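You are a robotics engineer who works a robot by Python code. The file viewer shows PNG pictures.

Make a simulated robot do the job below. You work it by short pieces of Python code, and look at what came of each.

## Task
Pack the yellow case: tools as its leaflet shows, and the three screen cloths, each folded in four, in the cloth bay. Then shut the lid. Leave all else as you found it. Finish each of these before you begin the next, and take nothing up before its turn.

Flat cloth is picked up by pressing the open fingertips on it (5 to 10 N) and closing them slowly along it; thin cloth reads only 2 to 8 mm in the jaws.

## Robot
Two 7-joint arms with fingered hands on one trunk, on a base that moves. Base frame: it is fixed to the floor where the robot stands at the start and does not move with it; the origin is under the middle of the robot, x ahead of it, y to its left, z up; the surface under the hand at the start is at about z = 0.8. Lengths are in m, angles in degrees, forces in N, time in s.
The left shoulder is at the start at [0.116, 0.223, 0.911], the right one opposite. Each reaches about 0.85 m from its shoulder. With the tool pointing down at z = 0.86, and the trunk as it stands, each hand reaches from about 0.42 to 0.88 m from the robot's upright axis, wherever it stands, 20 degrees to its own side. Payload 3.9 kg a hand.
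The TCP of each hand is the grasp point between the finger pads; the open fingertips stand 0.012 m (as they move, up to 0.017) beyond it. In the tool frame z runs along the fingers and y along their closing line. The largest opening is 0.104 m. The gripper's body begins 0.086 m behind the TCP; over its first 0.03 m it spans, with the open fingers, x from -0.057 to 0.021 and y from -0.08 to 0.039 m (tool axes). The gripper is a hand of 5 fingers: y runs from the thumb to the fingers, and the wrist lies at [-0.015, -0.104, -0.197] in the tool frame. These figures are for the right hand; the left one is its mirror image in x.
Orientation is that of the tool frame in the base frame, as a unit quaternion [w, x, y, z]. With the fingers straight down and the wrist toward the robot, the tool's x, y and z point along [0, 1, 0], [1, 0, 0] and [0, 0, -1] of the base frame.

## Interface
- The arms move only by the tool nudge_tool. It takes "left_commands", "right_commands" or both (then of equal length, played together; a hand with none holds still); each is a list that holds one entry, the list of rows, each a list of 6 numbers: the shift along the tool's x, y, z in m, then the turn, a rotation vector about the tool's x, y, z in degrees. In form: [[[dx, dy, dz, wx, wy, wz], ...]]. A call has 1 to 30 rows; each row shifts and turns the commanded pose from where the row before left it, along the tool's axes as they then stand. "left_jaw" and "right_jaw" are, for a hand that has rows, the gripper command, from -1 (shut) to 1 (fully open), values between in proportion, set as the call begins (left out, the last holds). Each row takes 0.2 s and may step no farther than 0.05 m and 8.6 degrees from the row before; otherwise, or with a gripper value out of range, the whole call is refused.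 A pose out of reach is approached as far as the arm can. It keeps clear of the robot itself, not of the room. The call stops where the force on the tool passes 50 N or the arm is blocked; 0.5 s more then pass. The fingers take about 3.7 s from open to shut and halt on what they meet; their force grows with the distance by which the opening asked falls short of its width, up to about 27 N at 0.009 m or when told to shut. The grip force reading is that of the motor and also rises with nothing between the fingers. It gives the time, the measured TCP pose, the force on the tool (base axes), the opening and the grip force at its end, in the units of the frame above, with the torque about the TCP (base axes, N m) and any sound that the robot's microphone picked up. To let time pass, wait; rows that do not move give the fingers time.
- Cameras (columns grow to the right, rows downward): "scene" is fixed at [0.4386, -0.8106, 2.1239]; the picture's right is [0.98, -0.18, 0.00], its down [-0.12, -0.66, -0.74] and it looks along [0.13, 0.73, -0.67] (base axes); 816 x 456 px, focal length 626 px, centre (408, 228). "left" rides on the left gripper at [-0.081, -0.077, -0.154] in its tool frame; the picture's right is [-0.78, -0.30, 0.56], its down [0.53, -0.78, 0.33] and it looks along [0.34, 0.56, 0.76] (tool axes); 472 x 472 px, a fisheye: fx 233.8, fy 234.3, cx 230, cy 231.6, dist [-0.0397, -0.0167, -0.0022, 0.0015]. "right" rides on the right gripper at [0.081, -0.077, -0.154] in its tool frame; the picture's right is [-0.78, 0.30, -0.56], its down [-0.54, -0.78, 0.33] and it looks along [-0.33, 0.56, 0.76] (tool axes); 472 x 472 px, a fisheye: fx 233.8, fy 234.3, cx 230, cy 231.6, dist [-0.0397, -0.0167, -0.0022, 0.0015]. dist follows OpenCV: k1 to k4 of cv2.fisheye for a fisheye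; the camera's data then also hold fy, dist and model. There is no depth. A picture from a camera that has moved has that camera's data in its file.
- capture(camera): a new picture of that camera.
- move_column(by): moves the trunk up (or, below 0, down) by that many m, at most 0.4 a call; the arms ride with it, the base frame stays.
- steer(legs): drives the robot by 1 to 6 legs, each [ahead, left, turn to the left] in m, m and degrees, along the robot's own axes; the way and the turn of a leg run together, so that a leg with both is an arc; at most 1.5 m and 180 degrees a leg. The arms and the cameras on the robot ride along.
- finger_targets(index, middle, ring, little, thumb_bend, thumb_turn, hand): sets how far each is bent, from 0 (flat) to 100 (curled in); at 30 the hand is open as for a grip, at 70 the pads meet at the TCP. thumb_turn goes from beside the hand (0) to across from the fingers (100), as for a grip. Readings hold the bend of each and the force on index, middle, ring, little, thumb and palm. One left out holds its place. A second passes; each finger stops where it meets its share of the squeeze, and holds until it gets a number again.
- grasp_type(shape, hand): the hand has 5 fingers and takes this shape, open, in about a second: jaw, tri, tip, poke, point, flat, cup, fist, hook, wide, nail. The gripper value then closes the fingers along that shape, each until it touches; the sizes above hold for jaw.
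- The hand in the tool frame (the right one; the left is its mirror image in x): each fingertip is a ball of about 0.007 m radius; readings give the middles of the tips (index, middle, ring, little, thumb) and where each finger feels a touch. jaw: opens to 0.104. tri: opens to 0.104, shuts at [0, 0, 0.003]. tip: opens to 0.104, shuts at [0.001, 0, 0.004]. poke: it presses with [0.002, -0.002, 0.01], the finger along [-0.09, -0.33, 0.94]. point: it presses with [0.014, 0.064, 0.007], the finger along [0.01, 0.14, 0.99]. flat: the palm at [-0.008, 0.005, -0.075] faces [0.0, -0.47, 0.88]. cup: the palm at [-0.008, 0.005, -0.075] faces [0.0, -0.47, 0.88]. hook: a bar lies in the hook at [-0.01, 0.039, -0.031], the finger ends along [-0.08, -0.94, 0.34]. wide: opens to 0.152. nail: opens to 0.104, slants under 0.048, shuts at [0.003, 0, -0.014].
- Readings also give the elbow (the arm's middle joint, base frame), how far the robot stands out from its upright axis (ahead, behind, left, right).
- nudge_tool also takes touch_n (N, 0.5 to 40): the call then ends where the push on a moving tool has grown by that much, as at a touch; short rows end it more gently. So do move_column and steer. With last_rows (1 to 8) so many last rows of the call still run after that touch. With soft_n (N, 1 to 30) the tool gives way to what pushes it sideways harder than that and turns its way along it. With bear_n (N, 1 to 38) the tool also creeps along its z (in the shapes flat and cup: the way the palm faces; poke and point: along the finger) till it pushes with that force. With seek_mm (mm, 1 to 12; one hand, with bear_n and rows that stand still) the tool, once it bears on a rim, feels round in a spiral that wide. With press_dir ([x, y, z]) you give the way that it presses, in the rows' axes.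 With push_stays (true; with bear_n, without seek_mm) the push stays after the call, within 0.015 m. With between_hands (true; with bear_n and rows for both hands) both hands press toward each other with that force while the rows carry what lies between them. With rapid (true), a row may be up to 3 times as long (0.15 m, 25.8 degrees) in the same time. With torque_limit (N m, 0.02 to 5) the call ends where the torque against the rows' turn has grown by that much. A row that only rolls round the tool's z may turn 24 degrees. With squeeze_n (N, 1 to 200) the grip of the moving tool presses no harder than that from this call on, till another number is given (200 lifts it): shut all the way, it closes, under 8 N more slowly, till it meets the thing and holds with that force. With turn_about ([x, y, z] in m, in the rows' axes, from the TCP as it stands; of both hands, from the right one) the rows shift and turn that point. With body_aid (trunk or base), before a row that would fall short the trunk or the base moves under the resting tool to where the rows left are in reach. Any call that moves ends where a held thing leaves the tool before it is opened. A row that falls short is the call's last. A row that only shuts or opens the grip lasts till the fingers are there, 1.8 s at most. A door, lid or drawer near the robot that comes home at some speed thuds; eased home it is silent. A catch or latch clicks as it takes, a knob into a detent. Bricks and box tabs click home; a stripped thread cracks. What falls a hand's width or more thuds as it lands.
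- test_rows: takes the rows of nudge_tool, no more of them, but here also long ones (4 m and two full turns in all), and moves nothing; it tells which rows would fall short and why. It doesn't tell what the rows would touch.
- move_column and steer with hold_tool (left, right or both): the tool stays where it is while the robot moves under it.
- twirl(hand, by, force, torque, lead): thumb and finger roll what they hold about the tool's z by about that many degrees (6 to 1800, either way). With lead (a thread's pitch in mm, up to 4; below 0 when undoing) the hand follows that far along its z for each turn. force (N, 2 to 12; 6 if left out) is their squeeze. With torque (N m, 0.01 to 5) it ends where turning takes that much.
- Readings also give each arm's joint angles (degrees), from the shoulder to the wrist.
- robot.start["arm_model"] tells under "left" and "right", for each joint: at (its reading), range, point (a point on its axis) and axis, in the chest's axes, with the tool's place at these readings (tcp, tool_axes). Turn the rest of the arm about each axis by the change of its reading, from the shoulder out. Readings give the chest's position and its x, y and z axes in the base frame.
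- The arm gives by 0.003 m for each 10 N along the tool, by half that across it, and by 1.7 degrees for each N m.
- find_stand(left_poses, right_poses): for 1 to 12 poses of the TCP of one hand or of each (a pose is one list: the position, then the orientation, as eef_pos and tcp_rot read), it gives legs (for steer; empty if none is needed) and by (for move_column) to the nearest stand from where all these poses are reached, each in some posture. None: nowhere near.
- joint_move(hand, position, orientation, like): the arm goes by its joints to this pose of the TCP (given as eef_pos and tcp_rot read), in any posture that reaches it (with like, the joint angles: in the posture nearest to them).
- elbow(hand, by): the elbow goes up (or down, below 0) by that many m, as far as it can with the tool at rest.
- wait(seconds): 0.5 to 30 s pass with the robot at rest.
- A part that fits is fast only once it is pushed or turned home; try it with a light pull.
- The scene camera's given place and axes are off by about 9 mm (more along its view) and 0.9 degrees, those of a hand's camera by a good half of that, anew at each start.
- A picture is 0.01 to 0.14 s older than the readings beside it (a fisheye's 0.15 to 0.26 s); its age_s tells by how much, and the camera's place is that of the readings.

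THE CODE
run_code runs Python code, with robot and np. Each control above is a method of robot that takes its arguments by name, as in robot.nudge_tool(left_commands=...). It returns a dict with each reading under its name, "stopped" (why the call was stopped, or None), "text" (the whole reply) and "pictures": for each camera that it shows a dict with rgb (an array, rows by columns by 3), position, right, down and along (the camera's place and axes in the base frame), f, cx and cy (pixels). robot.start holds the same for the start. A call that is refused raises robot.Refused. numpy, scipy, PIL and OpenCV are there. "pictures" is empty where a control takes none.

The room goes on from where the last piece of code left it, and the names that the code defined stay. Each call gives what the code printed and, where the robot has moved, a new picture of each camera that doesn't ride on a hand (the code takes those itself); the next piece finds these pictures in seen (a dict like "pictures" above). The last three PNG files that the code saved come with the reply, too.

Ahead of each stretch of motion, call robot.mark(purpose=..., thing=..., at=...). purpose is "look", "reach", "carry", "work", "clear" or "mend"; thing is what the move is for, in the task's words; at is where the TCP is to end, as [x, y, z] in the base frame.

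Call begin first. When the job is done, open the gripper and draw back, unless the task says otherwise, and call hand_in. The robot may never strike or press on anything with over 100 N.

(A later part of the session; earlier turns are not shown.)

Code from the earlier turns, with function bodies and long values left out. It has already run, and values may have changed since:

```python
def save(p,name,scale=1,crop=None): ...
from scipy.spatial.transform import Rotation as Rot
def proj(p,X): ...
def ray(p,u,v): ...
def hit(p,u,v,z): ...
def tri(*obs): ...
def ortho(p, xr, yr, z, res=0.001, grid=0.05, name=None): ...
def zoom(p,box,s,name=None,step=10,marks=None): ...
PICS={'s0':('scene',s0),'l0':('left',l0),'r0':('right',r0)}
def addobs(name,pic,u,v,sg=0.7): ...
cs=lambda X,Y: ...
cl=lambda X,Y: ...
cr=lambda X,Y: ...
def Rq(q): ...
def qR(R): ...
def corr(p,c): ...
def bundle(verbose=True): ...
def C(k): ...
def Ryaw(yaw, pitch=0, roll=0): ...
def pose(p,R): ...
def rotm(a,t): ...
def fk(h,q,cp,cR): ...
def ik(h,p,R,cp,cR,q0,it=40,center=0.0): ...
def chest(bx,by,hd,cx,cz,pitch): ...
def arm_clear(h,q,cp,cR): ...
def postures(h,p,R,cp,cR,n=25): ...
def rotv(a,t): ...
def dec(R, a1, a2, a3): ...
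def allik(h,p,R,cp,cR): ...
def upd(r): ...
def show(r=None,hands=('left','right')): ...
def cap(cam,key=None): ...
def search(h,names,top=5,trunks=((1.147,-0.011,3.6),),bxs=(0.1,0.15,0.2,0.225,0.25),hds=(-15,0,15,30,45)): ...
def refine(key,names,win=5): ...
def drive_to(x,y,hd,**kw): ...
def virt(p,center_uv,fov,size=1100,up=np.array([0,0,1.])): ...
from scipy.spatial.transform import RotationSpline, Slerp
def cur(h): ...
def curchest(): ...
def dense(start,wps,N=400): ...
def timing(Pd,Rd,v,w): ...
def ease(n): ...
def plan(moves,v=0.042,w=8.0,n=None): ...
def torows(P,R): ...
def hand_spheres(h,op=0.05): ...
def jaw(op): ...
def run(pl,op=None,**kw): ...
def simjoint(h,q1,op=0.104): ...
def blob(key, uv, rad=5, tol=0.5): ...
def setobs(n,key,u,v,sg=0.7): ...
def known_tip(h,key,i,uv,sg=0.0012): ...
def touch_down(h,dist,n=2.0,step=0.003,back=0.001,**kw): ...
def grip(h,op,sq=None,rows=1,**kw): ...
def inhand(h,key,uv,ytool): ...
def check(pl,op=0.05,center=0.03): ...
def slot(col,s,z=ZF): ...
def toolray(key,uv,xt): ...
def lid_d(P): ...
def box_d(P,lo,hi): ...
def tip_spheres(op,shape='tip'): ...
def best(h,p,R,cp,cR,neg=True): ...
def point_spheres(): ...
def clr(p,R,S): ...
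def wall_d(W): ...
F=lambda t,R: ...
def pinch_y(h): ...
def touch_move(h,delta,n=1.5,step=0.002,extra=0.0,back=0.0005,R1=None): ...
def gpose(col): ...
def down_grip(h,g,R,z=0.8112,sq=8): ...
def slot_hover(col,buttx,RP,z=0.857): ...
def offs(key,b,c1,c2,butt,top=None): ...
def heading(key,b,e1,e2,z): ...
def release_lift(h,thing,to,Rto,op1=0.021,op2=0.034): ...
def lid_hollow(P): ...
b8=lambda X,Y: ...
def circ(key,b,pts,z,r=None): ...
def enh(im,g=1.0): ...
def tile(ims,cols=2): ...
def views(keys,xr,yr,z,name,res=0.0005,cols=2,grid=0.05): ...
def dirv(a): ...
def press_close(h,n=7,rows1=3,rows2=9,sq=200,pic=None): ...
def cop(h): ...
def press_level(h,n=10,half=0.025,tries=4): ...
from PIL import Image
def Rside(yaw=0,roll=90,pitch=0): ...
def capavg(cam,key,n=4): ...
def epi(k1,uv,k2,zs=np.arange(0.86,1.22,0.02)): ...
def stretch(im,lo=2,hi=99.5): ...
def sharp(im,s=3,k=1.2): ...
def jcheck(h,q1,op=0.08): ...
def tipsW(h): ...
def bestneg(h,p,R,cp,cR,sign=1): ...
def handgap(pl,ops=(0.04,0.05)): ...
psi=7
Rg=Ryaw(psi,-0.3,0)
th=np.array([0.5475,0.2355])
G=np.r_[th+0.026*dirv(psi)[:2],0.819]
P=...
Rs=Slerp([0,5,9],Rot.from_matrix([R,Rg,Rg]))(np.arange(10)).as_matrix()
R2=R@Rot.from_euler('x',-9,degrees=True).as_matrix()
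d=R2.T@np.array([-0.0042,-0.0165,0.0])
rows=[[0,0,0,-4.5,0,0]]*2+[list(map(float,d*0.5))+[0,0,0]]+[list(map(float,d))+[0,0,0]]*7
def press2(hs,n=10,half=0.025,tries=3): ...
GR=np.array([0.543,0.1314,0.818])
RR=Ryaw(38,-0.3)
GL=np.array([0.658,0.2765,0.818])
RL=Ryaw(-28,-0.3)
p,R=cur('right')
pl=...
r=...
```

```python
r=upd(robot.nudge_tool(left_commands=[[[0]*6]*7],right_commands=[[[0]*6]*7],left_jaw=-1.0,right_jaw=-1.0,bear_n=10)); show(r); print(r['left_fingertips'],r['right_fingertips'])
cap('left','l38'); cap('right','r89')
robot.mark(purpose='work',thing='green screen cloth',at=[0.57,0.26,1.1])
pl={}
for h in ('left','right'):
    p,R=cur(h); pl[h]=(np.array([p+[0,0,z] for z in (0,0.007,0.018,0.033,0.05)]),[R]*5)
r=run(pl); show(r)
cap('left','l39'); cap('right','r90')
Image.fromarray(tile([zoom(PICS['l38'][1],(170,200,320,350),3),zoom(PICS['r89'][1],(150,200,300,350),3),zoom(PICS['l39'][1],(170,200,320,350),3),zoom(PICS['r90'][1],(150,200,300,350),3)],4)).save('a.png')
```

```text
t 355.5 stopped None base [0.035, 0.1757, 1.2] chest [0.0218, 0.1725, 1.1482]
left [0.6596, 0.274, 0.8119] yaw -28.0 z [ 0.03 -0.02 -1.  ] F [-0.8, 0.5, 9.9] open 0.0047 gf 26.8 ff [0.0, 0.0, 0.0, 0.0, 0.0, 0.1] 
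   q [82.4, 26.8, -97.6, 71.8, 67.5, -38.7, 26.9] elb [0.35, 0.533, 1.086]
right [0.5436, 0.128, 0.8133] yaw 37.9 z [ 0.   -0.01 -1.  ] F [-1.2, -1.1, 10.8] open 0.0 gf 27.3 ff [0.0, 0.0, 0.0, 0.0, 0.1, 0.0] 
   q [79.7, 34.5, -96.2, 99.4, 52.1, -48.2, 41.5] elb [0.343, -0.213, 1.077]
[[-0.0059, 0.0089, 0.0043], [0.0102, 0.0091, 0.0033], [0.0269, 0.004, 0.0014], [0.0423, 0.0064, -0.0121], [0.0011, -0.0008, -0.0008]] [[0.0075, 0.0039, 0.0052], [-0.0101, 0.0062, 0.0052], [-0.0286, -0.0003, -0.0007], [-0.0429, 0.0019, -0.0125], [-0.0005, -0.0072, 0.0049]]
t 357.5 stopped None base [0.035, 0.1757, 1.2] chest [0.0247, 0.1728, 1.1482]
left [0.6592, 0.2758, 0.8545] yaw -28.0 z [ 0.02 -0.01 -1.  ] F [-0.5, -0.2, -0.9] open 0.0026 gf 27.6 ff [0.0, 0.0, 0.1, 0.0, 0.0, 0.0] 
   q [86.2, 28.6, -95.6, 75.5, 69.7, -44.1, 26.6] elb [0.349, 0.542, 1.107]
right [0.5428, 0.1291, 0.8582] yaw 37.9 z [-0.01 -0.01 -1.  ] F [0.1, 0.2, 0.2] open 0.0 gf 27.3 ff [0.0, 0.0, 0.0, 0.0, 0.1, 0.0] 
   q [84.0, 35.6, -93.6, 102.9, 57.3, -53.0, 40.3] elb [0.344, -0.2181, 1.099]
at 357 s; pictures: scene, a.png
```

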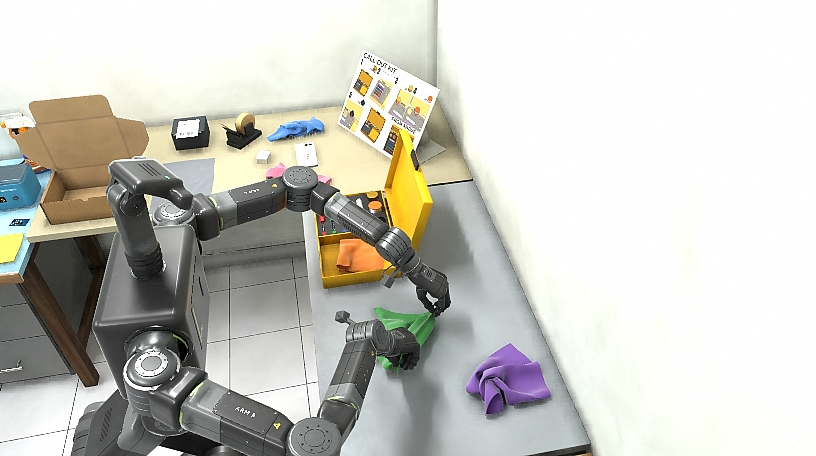

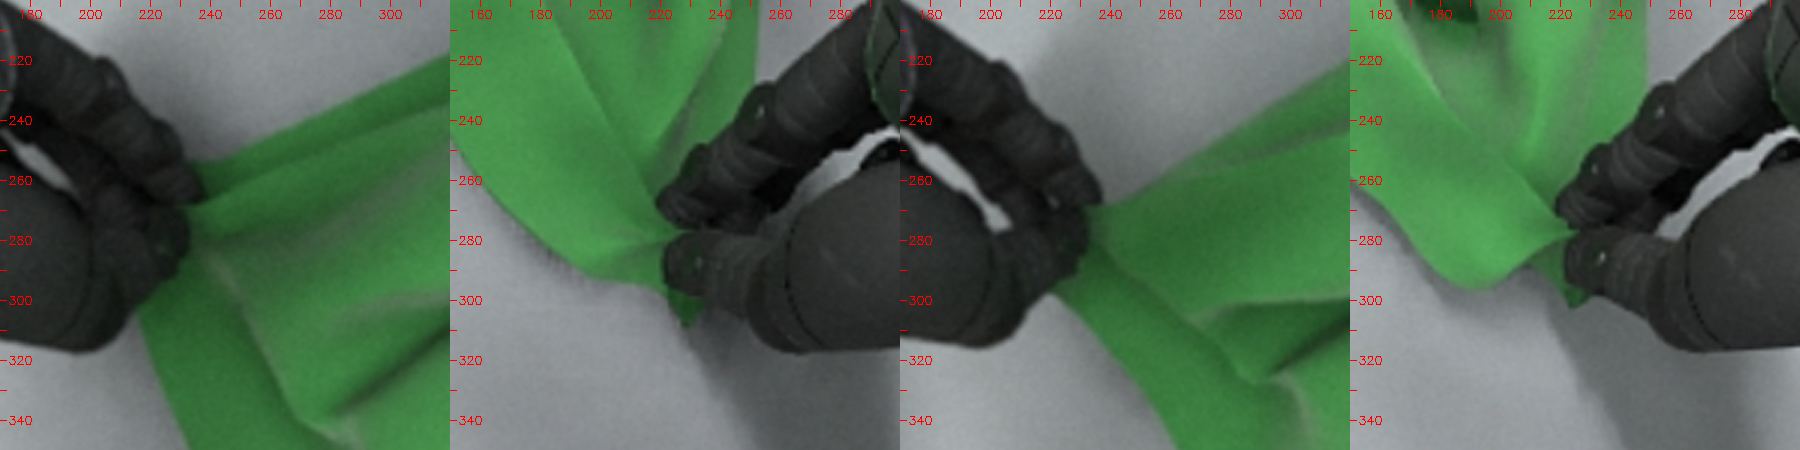

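```python
pl=plan({'right':[([0.555,0.11,0.97],Ryaw(60)),([0.58,0.075,1.10],Ryaw(90))],'left':[([0.625,0.28,0.97],Ryaw(-14)),([0.58,0.265,1.10],Ryaw(3))]},v=0.03)
print(np.linalg.norm(pl['left'][0]-pl['right'][0],axis=1).round(3),handgap(pl,(0,0)).round(2))
if check(pl,0.0):
    r=run(pl); show(r)
    capavg('left','l40',2); capavg('right','r91',2); cap('scene','s31')
    Image.fromarray(tile([zoom(PICS[k][1],(90,70,430,410),2.7) for k in ['l40','r91']],2)).save('a.png')
    zoom(PICS['s31'][1],(340,220,480,400),5,'b.png')
```

```text
[0.187 0.187 0.186 0.185 0.184 0.184 0.185 0.185 0.186 0.187 0.189 0.19 ] [0.08 0.08 0.08 0.08 0.08 0.08 0.08 0.08 0.08 0.09 0.09 0.09]
right rows 11 ok True jmargin 27 arm-lid 0.358 hand-lid 0.305 (row 0) zmin 0.846 wall 0.307 elbz 1.10 q [100.0, 29.0, -71.0, 65.0, 114.0, -88.0, -47.0] elb [ 0.36 -0.19  1.18]
left rows 11 ok True jmargin 26 arm-lid 0.109 hand-lid 0.107 (row 0) zmin 0.842 wall 0.231 elbz 1.11 q [109.0, 28.0, -83.0, 94.0, 70.0, -89.0, 67.0] elb [0.34 0.54 1.23]
test: every row is in reach
t 360.1 stopped None base [0.035, 0.1757, 1.2] chest [0.0243, 0.1725, 1.1492]
left [0.5801, 0.2638, 1.1001] yaw 3.0 z [-0.  0. -1.] F [0.2, -1.3, -0.4] open 0.0026 gf 26.5 ff [0.0, 0.1, 0.1, 0.1, 0.1, 0.1] 
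   q [112.7, 28.1, -88.7, 94.1, 73.3, -85.2, 68.2] elb [0.336, 0.539, 1.246]
right [0.5789, 0.0751, 1.0997] yaw 90.0 z [ 0.  0. -1.] F [0.0, 1.5, 0.1] open 0.0 gf 26.8 ff [0.0, 0.1, 0.0, 0.0, 0.0, 0.0] 
   q [101.3, 30.3, -74.6, 67.5, 116.9, -85.5, -47.0] elb [0.358, -0.192, 1.193]
at 361 s; pictures: scene, a.png, b.png
```

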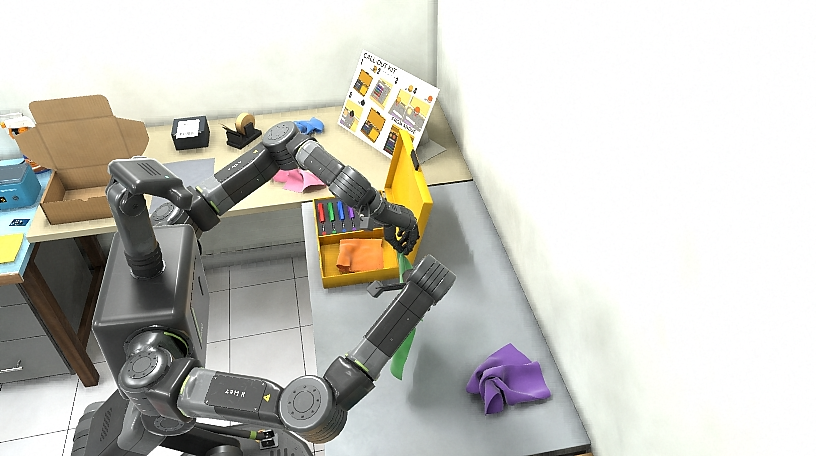

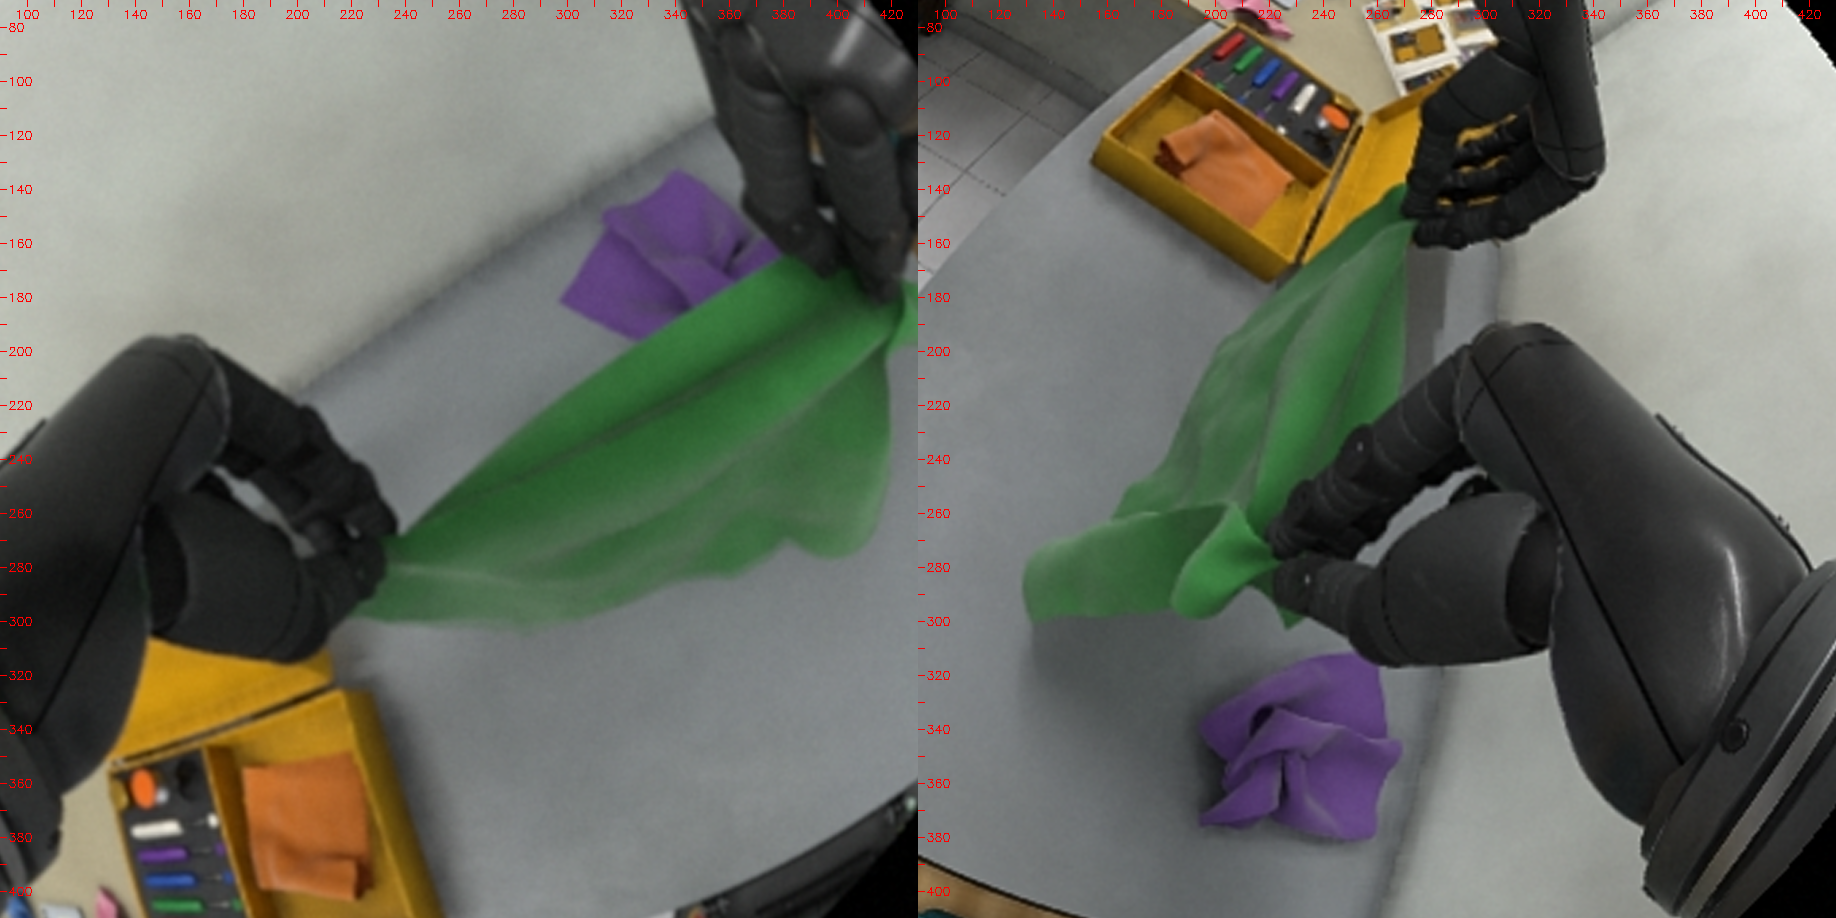

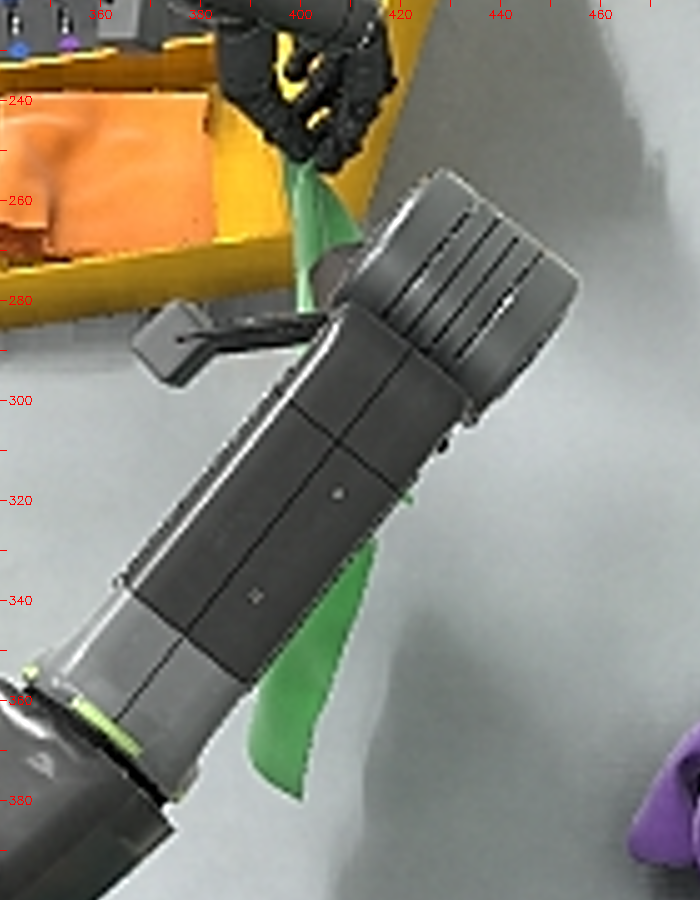

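```python
W=[(0.595,1.06,0.0),(0.58,1.018,0.003),(0.51,0.953,0.012),(0.44,0.91,0.018),(0.395,0.893,0.02)]
mv={'right':[([x,0.074+dy,z],Ryaw(ps)) for (x,z,dy),ps in zip(W,(100,108,112,112,112))],'left':[([x,0.260+dy,z],Ryaw(ps)) for (x,z,dy),ps in zip(W,(2,0,-4,-8,-10))]}
pl=plan(mv,v=0.02)
print(handgap(pl,(0,0)).min())
if check(pl,0.0):
    robot.mark(purpose='work',thing='green screen cloth',at=[0.395,0.28,0.893])
    r=run(pl); show(r)
    capavg('left','l41',2); capavg('right','r92',2); cap('scene','s32')
    views(['s32','r92','l41'],(0.34,0.66),(0.0,0.36),0.802,'a.png',res=0.0006,cols=3)
    Image.fromarray(tile([zoom(PICS[k][1],(0,0,472,472),2,step=0) for k in ['l41','r92']],2)).save('b.png')
```

```text
0.08719000657467371
right rows 18 ok True jmargin 23 arm-lid 0.393 hand-lid 0.334 (row 7) zmin 0.881 wall 0.271 elbz 1.06 q [72.0, 44.0, -73.0, 111.0, 104.0, -72.0, -50.0] elb [ 0.3  -0.26  1.06]
left rows 18 ok True jmargin 4 arm-lid 0.206 hand-lid 0.154 (row 5) zmin 0.881 wall 0.312 elbz 1.12 q [87.0, 44.0, -97.0, 140.0, 41.0, -84.0, 89.0] elb [0.3  0.61 1.12]
test: every row is in reach
t 366.2 stopped None base [0.035, 0.1757, 1.2] chest [0.0231, 0.1727, 1.1488]
left [0.3952, 0.2807, 0.8923] yaw -9.8 z [ 0.  0. -1.] F [0.2, -1.5, -0.5] open 0.0026 gf 26.7 ff [0.1, 0.0, 0.0, 0.0, 0.0, 0.0] 
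   q [93.4, 43.2, -104.1, 139.5, 41.5, -80.5, 92.5] elb [0.305, 0.612, 1.142]
right [0.3952, 0.0939, 0.8922] yaw 111.9 z [ 0. -0. -1.] F [0.0, 1.4, 0.2] open 0.0 gf 27.2 ff [0.1, 0.0, 0.1, 0.1, 0.1, 0.0] 
   q [78.6, 45.8, -81.9, 111.7, 107.2, -66.3, -51.4] elb [0.306, -0.266, 1.088]
at 366 s; pictures: scene, a.png, b.png
```

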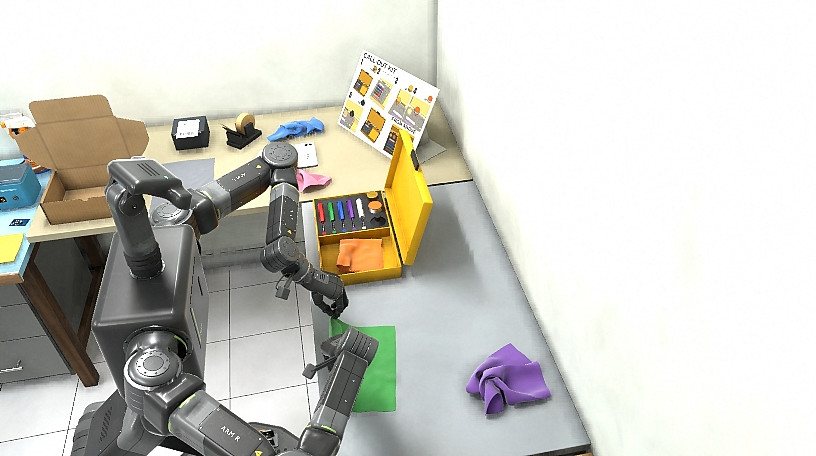

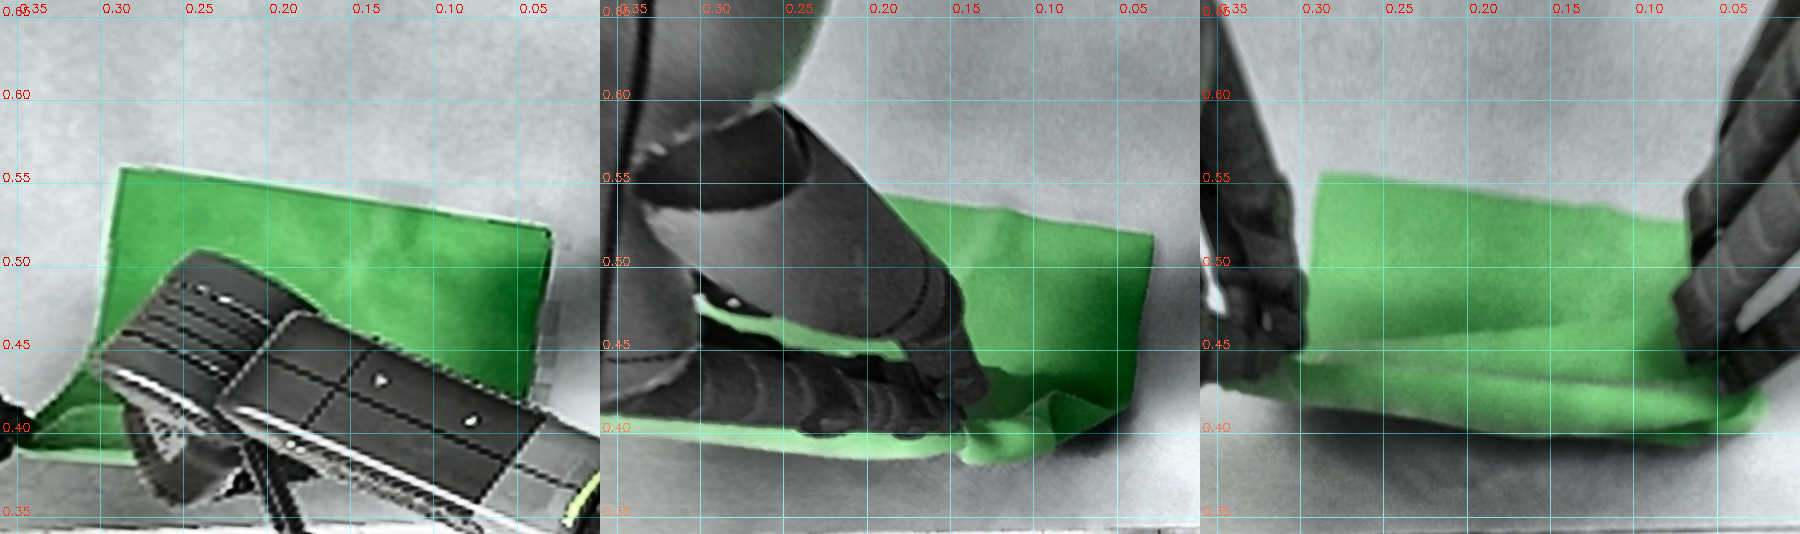

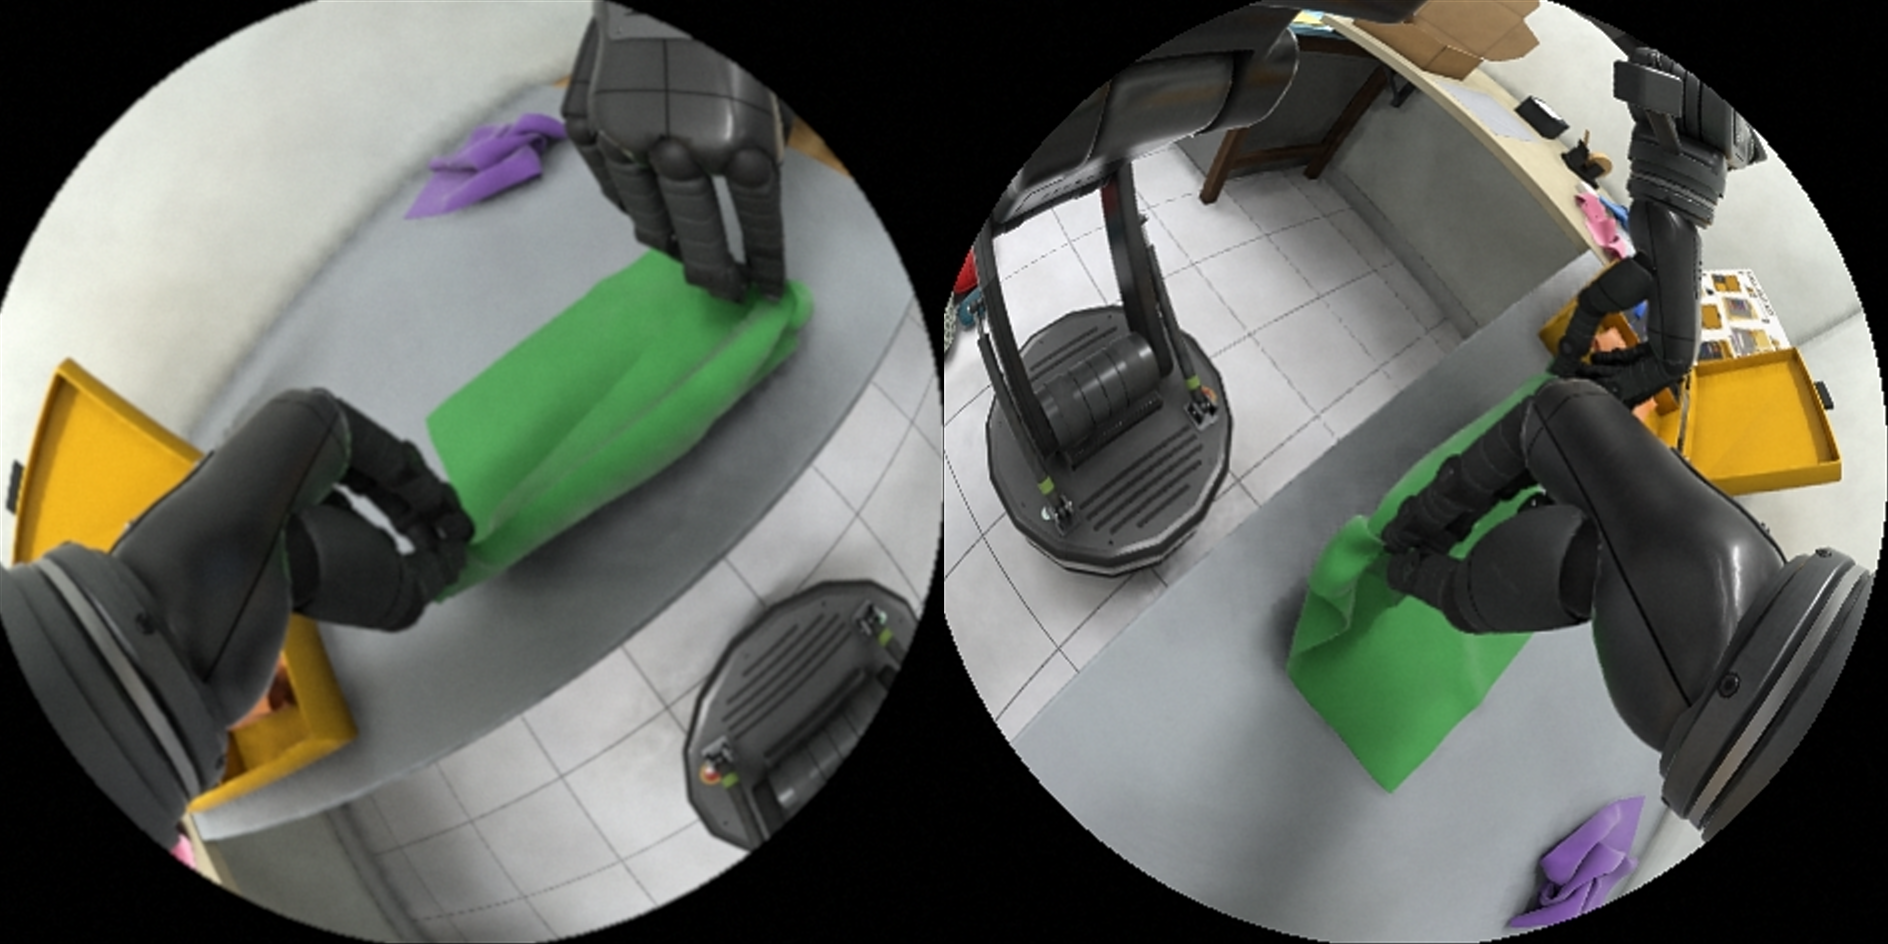

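```python
WL=[(0.44,0.276,0.892),(0.485,0.271,0.862),(0.51,0.269,0.832)]; WR=[(0.425,0.091,0.888),(0.462,0.087,0.86),(0.483,0.086,0.832)]
mv={'right':[(list(p),Ryaw(ps)) for p,ps in zip(WR,(110,106,104))],'left':[(list(p),Ryaw(ps)) for p,ps in zip(WL,(-9,-8,-7))]}
pl=plan(mv,v=0.016)
print(np.linalg.norm(pl['left'][0]-pl['right'][0],axis=1).round(3))
if check(pl,0.0):
    robot.mark(purpose='work',thing='green screen cloth',at=[0.51,0.269,0.825])
    r=run(pl); show(r)
    capavg('left','l42',2); capavg('right','r93',2); cap('scene','s33')
    views(['s33','r93','l42'],(0.35,0.62),(0.0,0.34),0.808,'a.png',res=0.00055,cols=3)
    Image.fromarray(tile([zoom(PICS[k][1],(130,90,430,390),3) for k in ['l42','r93']],2)).save('b.png')
```

```text
[0.187 0.187 0.186 0.186 0.186 0.186 0.186 0.185 0.185 0.185 0.185 0.185]
right rows 11 ok True jmargin 33 arm-lid 0.399 hand-lid 0.338 (row 11) zmin 0.820 wall 0.379 elbz 1.05 q [71.0, 39.0, -77.0, 90.0, 104.0, -67.0, -60.0] elb [ 0.32 -0.23  1.05]
left rows 11 ok True jmargin 4 arm-lid 0.206 hand-lid 0.157 (row 11) zmin 0.820 wall 0.392 elbz 1.09 q [82.0, 37.0, -98.0, 113.0, 38.0, -70.0, 80.0] elb [0.32 0.58 1.09]
test: every row is in reach
t 368.8 stopped None base [0.035, 0.1757, 1.2] chest [0.0242, 0.1725, 1.1483]
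left [0.5098, 0.2682, 0.8318] yaw -7.5 z [-0.  0. -1.] F [-0.1, -0.3, -0.1] open 0.0026 gf 27.2 ff [0.0, 0.0, 0.0, 0.1, 0.0, 0.1] 
   q [88.2, 35.6, -105.9, 113.1, 39.8, -66.3, 84.4] elb [0.33, 0.577, 1.116]
right [0.4833, 0.0856, 0.832] yaw 104.3 z [-0.01 -0.   -1.  ] F [0.2, 0.3, 0.6] open 0.0 gf 26.8 ff [0.1, 0.0, 0.1, 0.0, 0.0, 0.1] 
   q [74.6, 39.4, -83.1, 90.6, 107.2, -64.2, -60.7] elb [0.323, -0.237, 1.063]
at 369 s; pictures: scene, a.png, b.png
```

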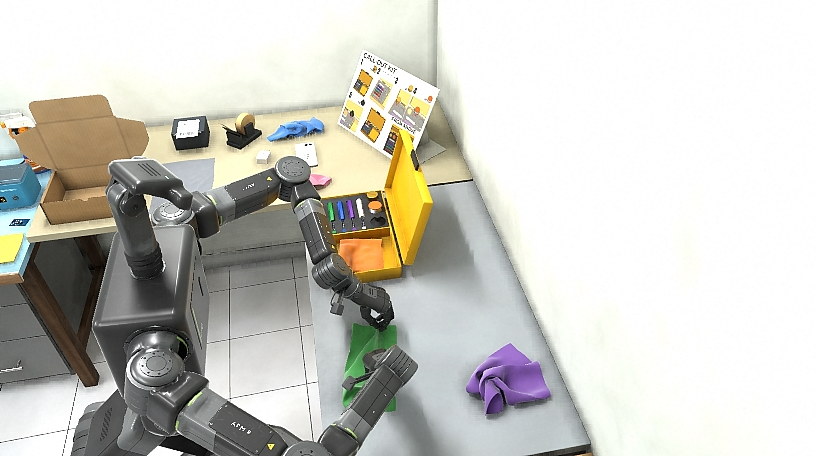

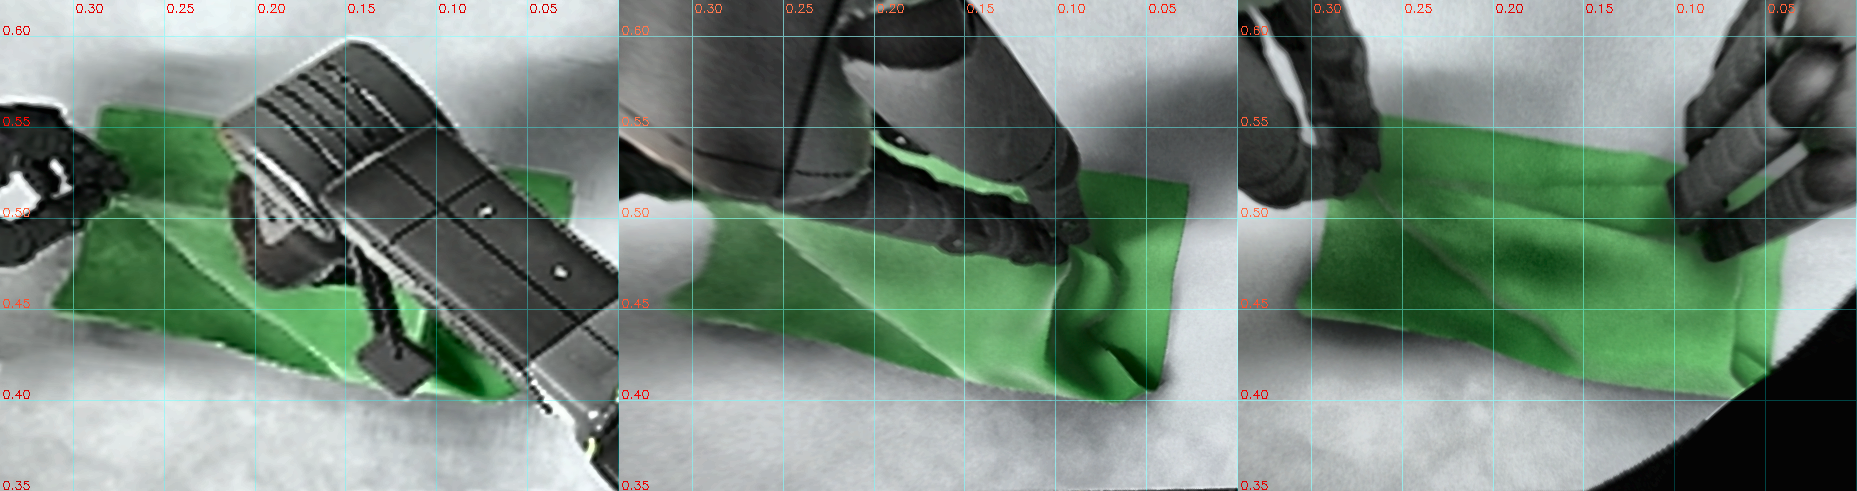

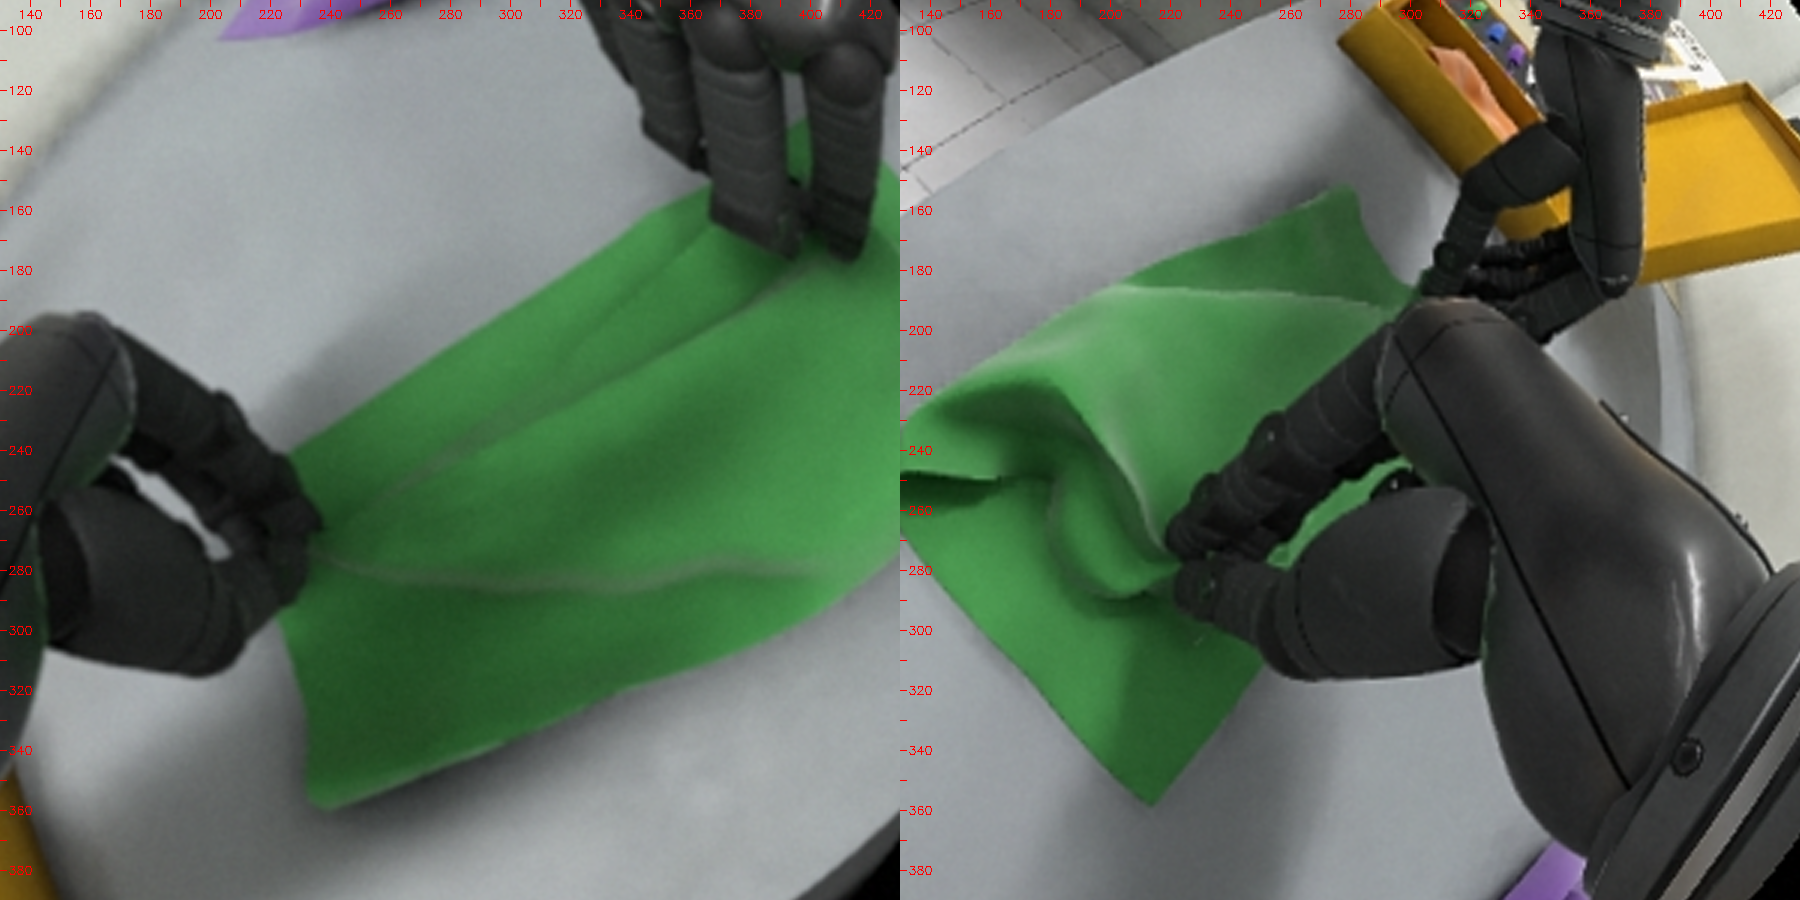

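```python
pl=plan({'right':[([0.489,0.083,0.8158],Ryaw(100,-0.3))],'left':[([0.511,0.267,0.8158],Ryaw(-8,-0.3))]},n=3)
r=run(pl); show(r)
r=upd(robot.nudge_tool(left_commands=[[[0,0.0025,0,0,0,0]]*7+[[0]*6]],right_commands=[[[0,-0.0027,0,0,0,0]]*7+[[0]*6]],left_jaw=jaw(0.038),right_jaw=jaw(0.04))); show(r)
capavg('left','l43',2); capavg('right','r94',2)
Image.fromarray(tile([zoom(PICS[k][1],(130,90,430,390),3) for k in ['l43','r94']],2)).save('b.png')
views(['r94','l43'],(0.35,0.62),(0.0,0.34),0.806,'a.png',res=0.0004,cols=2)
```

```text
t 369.8 stopped None base [0.035, 0.1757, 1.2] chest [0.0234, 0.1727, 1.1484]
left [0.5109, 0.2678, 0.8165] yaw -7.5 z [ 0.01 -0.   -1.  ] F [-0.2, 0.1, 0.7] open 0.0026 gf 27.2 ff [0.1, 0.0, 0.1, 0.0, 0.0, 0.0] 
   q [86.0, 35.2, -106.3, 111.8, 37.0, -65.4, 85.3] elb [0.33, 0.575, 1.105]
right [0.4885, 0.0835, 0.8173] yaw 99.8 z [-0.    0.01 -1.  ] F [-0.4, 0.6, 2.7] open 0.0 gf 27.0 ff [0.0, 0.0, 0.1, 0.0, 0.0, 0.0] 
   q [72.6, 40.1, -83.2, 90.3, 105.5, -60.5, -58.6] elb [0.317, -0.24, 1.055]
t 371.5 stopped None base [0.035, 0.1757, 1.2] chest [0.0241, 0.1723, 1.1483]
left [0.5281, 0.2644, 0.8161] yaw -7.5 z [ 0.01 -0.   -1.  ] F [-0.3, 0.3, -0.3] open 0.039 gf 0.1 ff [0.1, 0.0, 0.1, 0.1, 0.1, 0.1] 
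   q [86.0, 33.8, -105.6, 108.1, 38.5, -63.8, 83.2] elb [0.334, 0.5679, 1.105]
right [0.4918, 0.0642, 0.8158] yaw 99.8 z [-0.    0.01 -1.  ] F [-0.1, -0.2, 0.2] open 0.0403 gf 0.0 ff [0.0, 0.0, 0.1, 0.0, 0.1, 0.0] 
   q [72.0, 42.1, -82.2, 89.7, 106.6, -61.7, -61.4] elb [0.31, -0.249, 1.055]
at 372 s; pictures: scene, b.png, a.png
```

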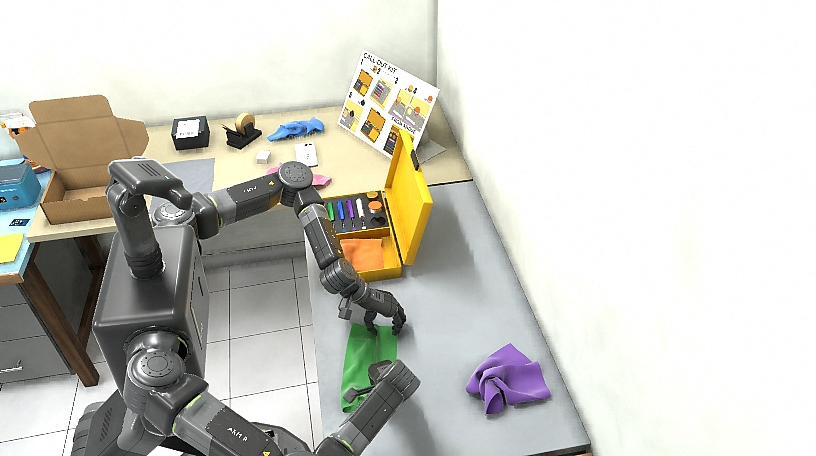

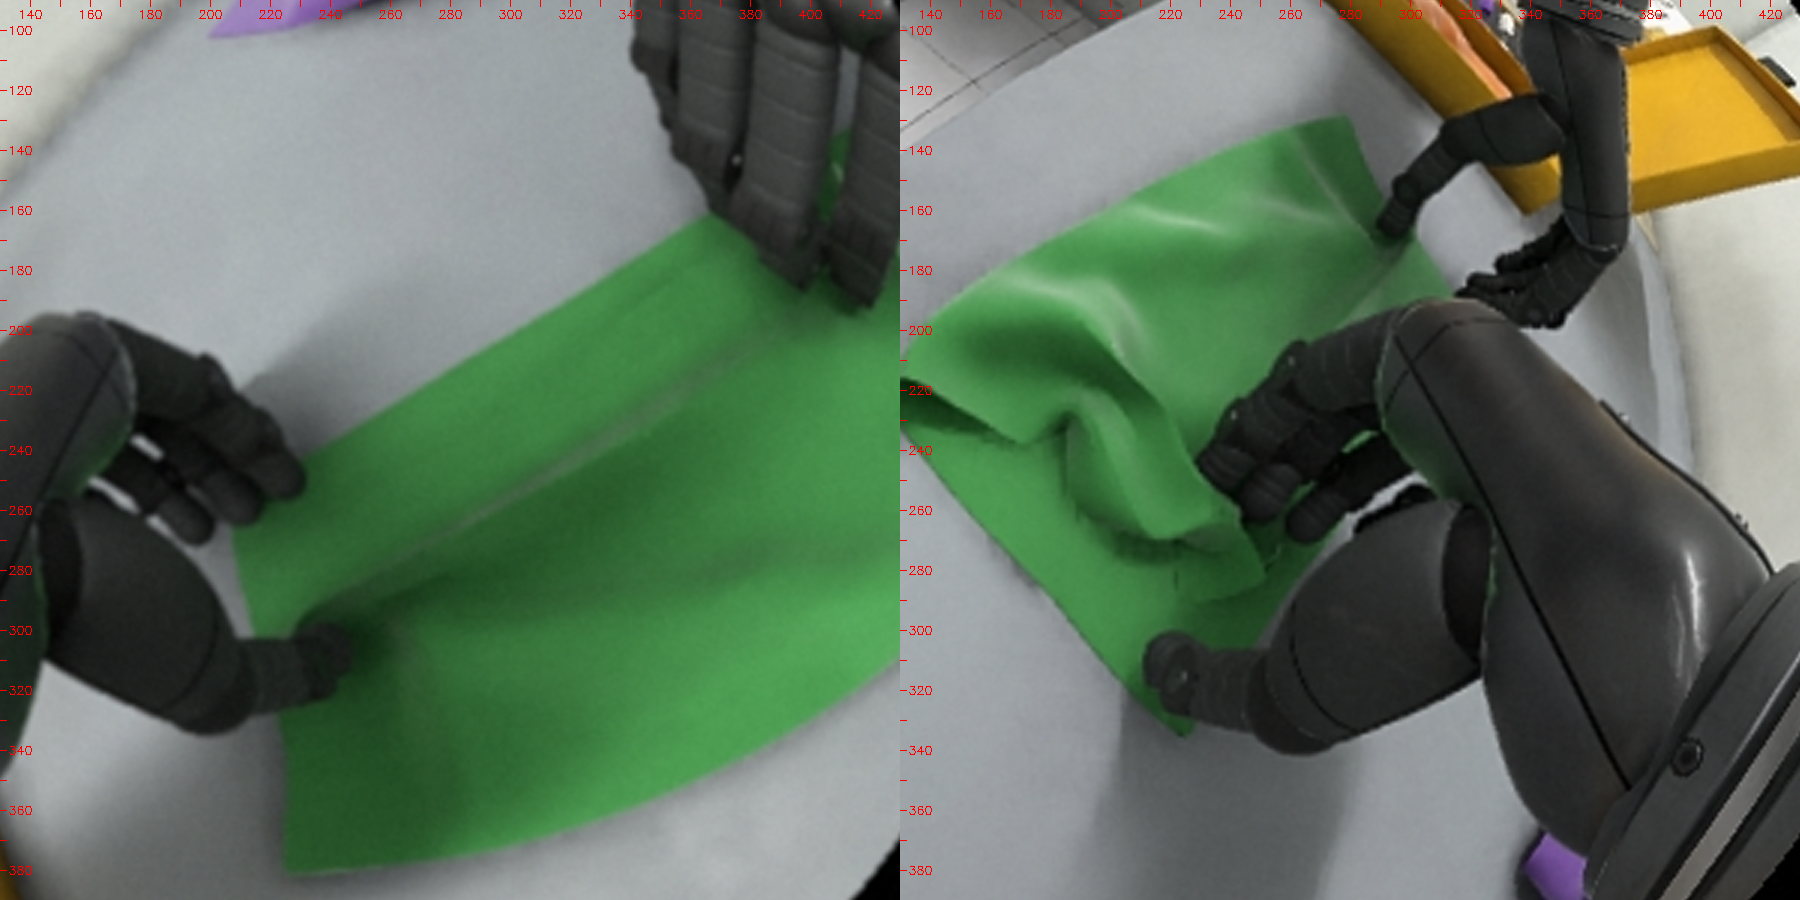

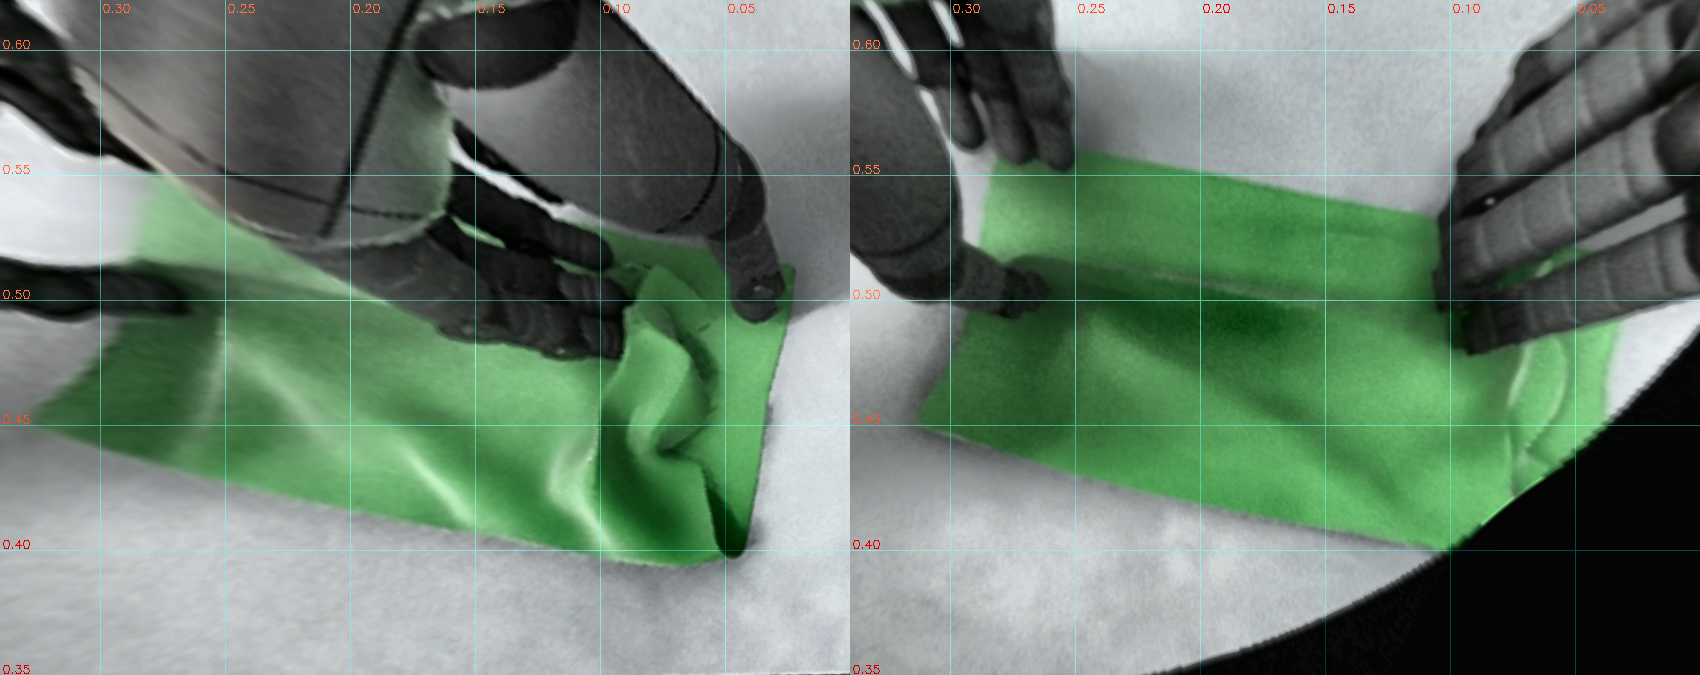

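```python
robot.mark(purpose='clear',thing='green screen cloth',at=[0.50,-0.07,0.99])
pL,RL_=cur('left'); pR,RR_=cur('right')
pl=plan({'right':[(pR+[0,-0.002,0.045],RR_),([0.50,-0.07,0.99],Ryaw(70))],'left':[(pL+[0,0,0.04],Ryaw(-14)),([0.485,0.185,0.90],Ryaw(-95))]},v=0.03)
print(handgap(pl).round(2))
if check(pl,0.05):
    r=run(pl); show(r)
    capavg('left','l44',3); capavg('right','r95',3); cap('scene','s34')
    views(['r95','l44'],(0.35,0.62),(0.0,0.34),0.805,'a.png',res=0.0004,cols=2)
```

```text
[0.1  0.1  0.12 0.11 0.11 0.11 0.12 0.12 0.13 0.14 0.15 0.16 0.16 0.16]
right rows 13 ok True jmargin 43 arm-lid 0.420 hand-lid 0.347 (row 0) zmin 0.804 wall 0.378 elbz 1.05 q [83.0, 64.0, -68.0, 101.0, 108.0, -72.0, -34.0] elb [ 0.23 -0.34  1.12]
left rows 13 ok True jmargin 33 arm-lid 0.186 hand-lid 0.152 (row 0) zmin 0.804 wall 0.352 elbz 1.10 q [87.0, 30.0, -89.0, 93.0, 107.0, -58.0, -41.0] elb [0.35 0.55 1.11]
test: every row is in reach
t 375.3 stopped None base [0.035, 0.1757, 1.2] chest [0.0237, 0.1715, 1.1488]
left [0.4848, 0.1858, 0.8997] yaw -95.2 z [ 0.  0. -1.] F [0.1, 0.3, -0.2] open 0.039 gf 0.2 ff [0.0, 0.0, 0.0, 0.1, 0.1, 0.0] 
   q [92.3, 29.2, -97.1, 92.4, 112.8, -52.7, -42.6] elb [0.35, 0.545, 1.139]
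right [0.5005, -0.0708, 0.9898] yaw 70.1 z [ 0.    0.01 -1.  ] F [-0.2, -0.2, 0.1] open 0.0403 gf 0.1 ff [0.1, 0.0, 0.0, 0.0, 0.1, 0.1] 
   q [87.0, 65.3, -74.3, 101.3, 110.0, -69.0, -35.4] elb [0.226, -0.3359, 1.135]
at 375 s; pictures: scene, a.png
```

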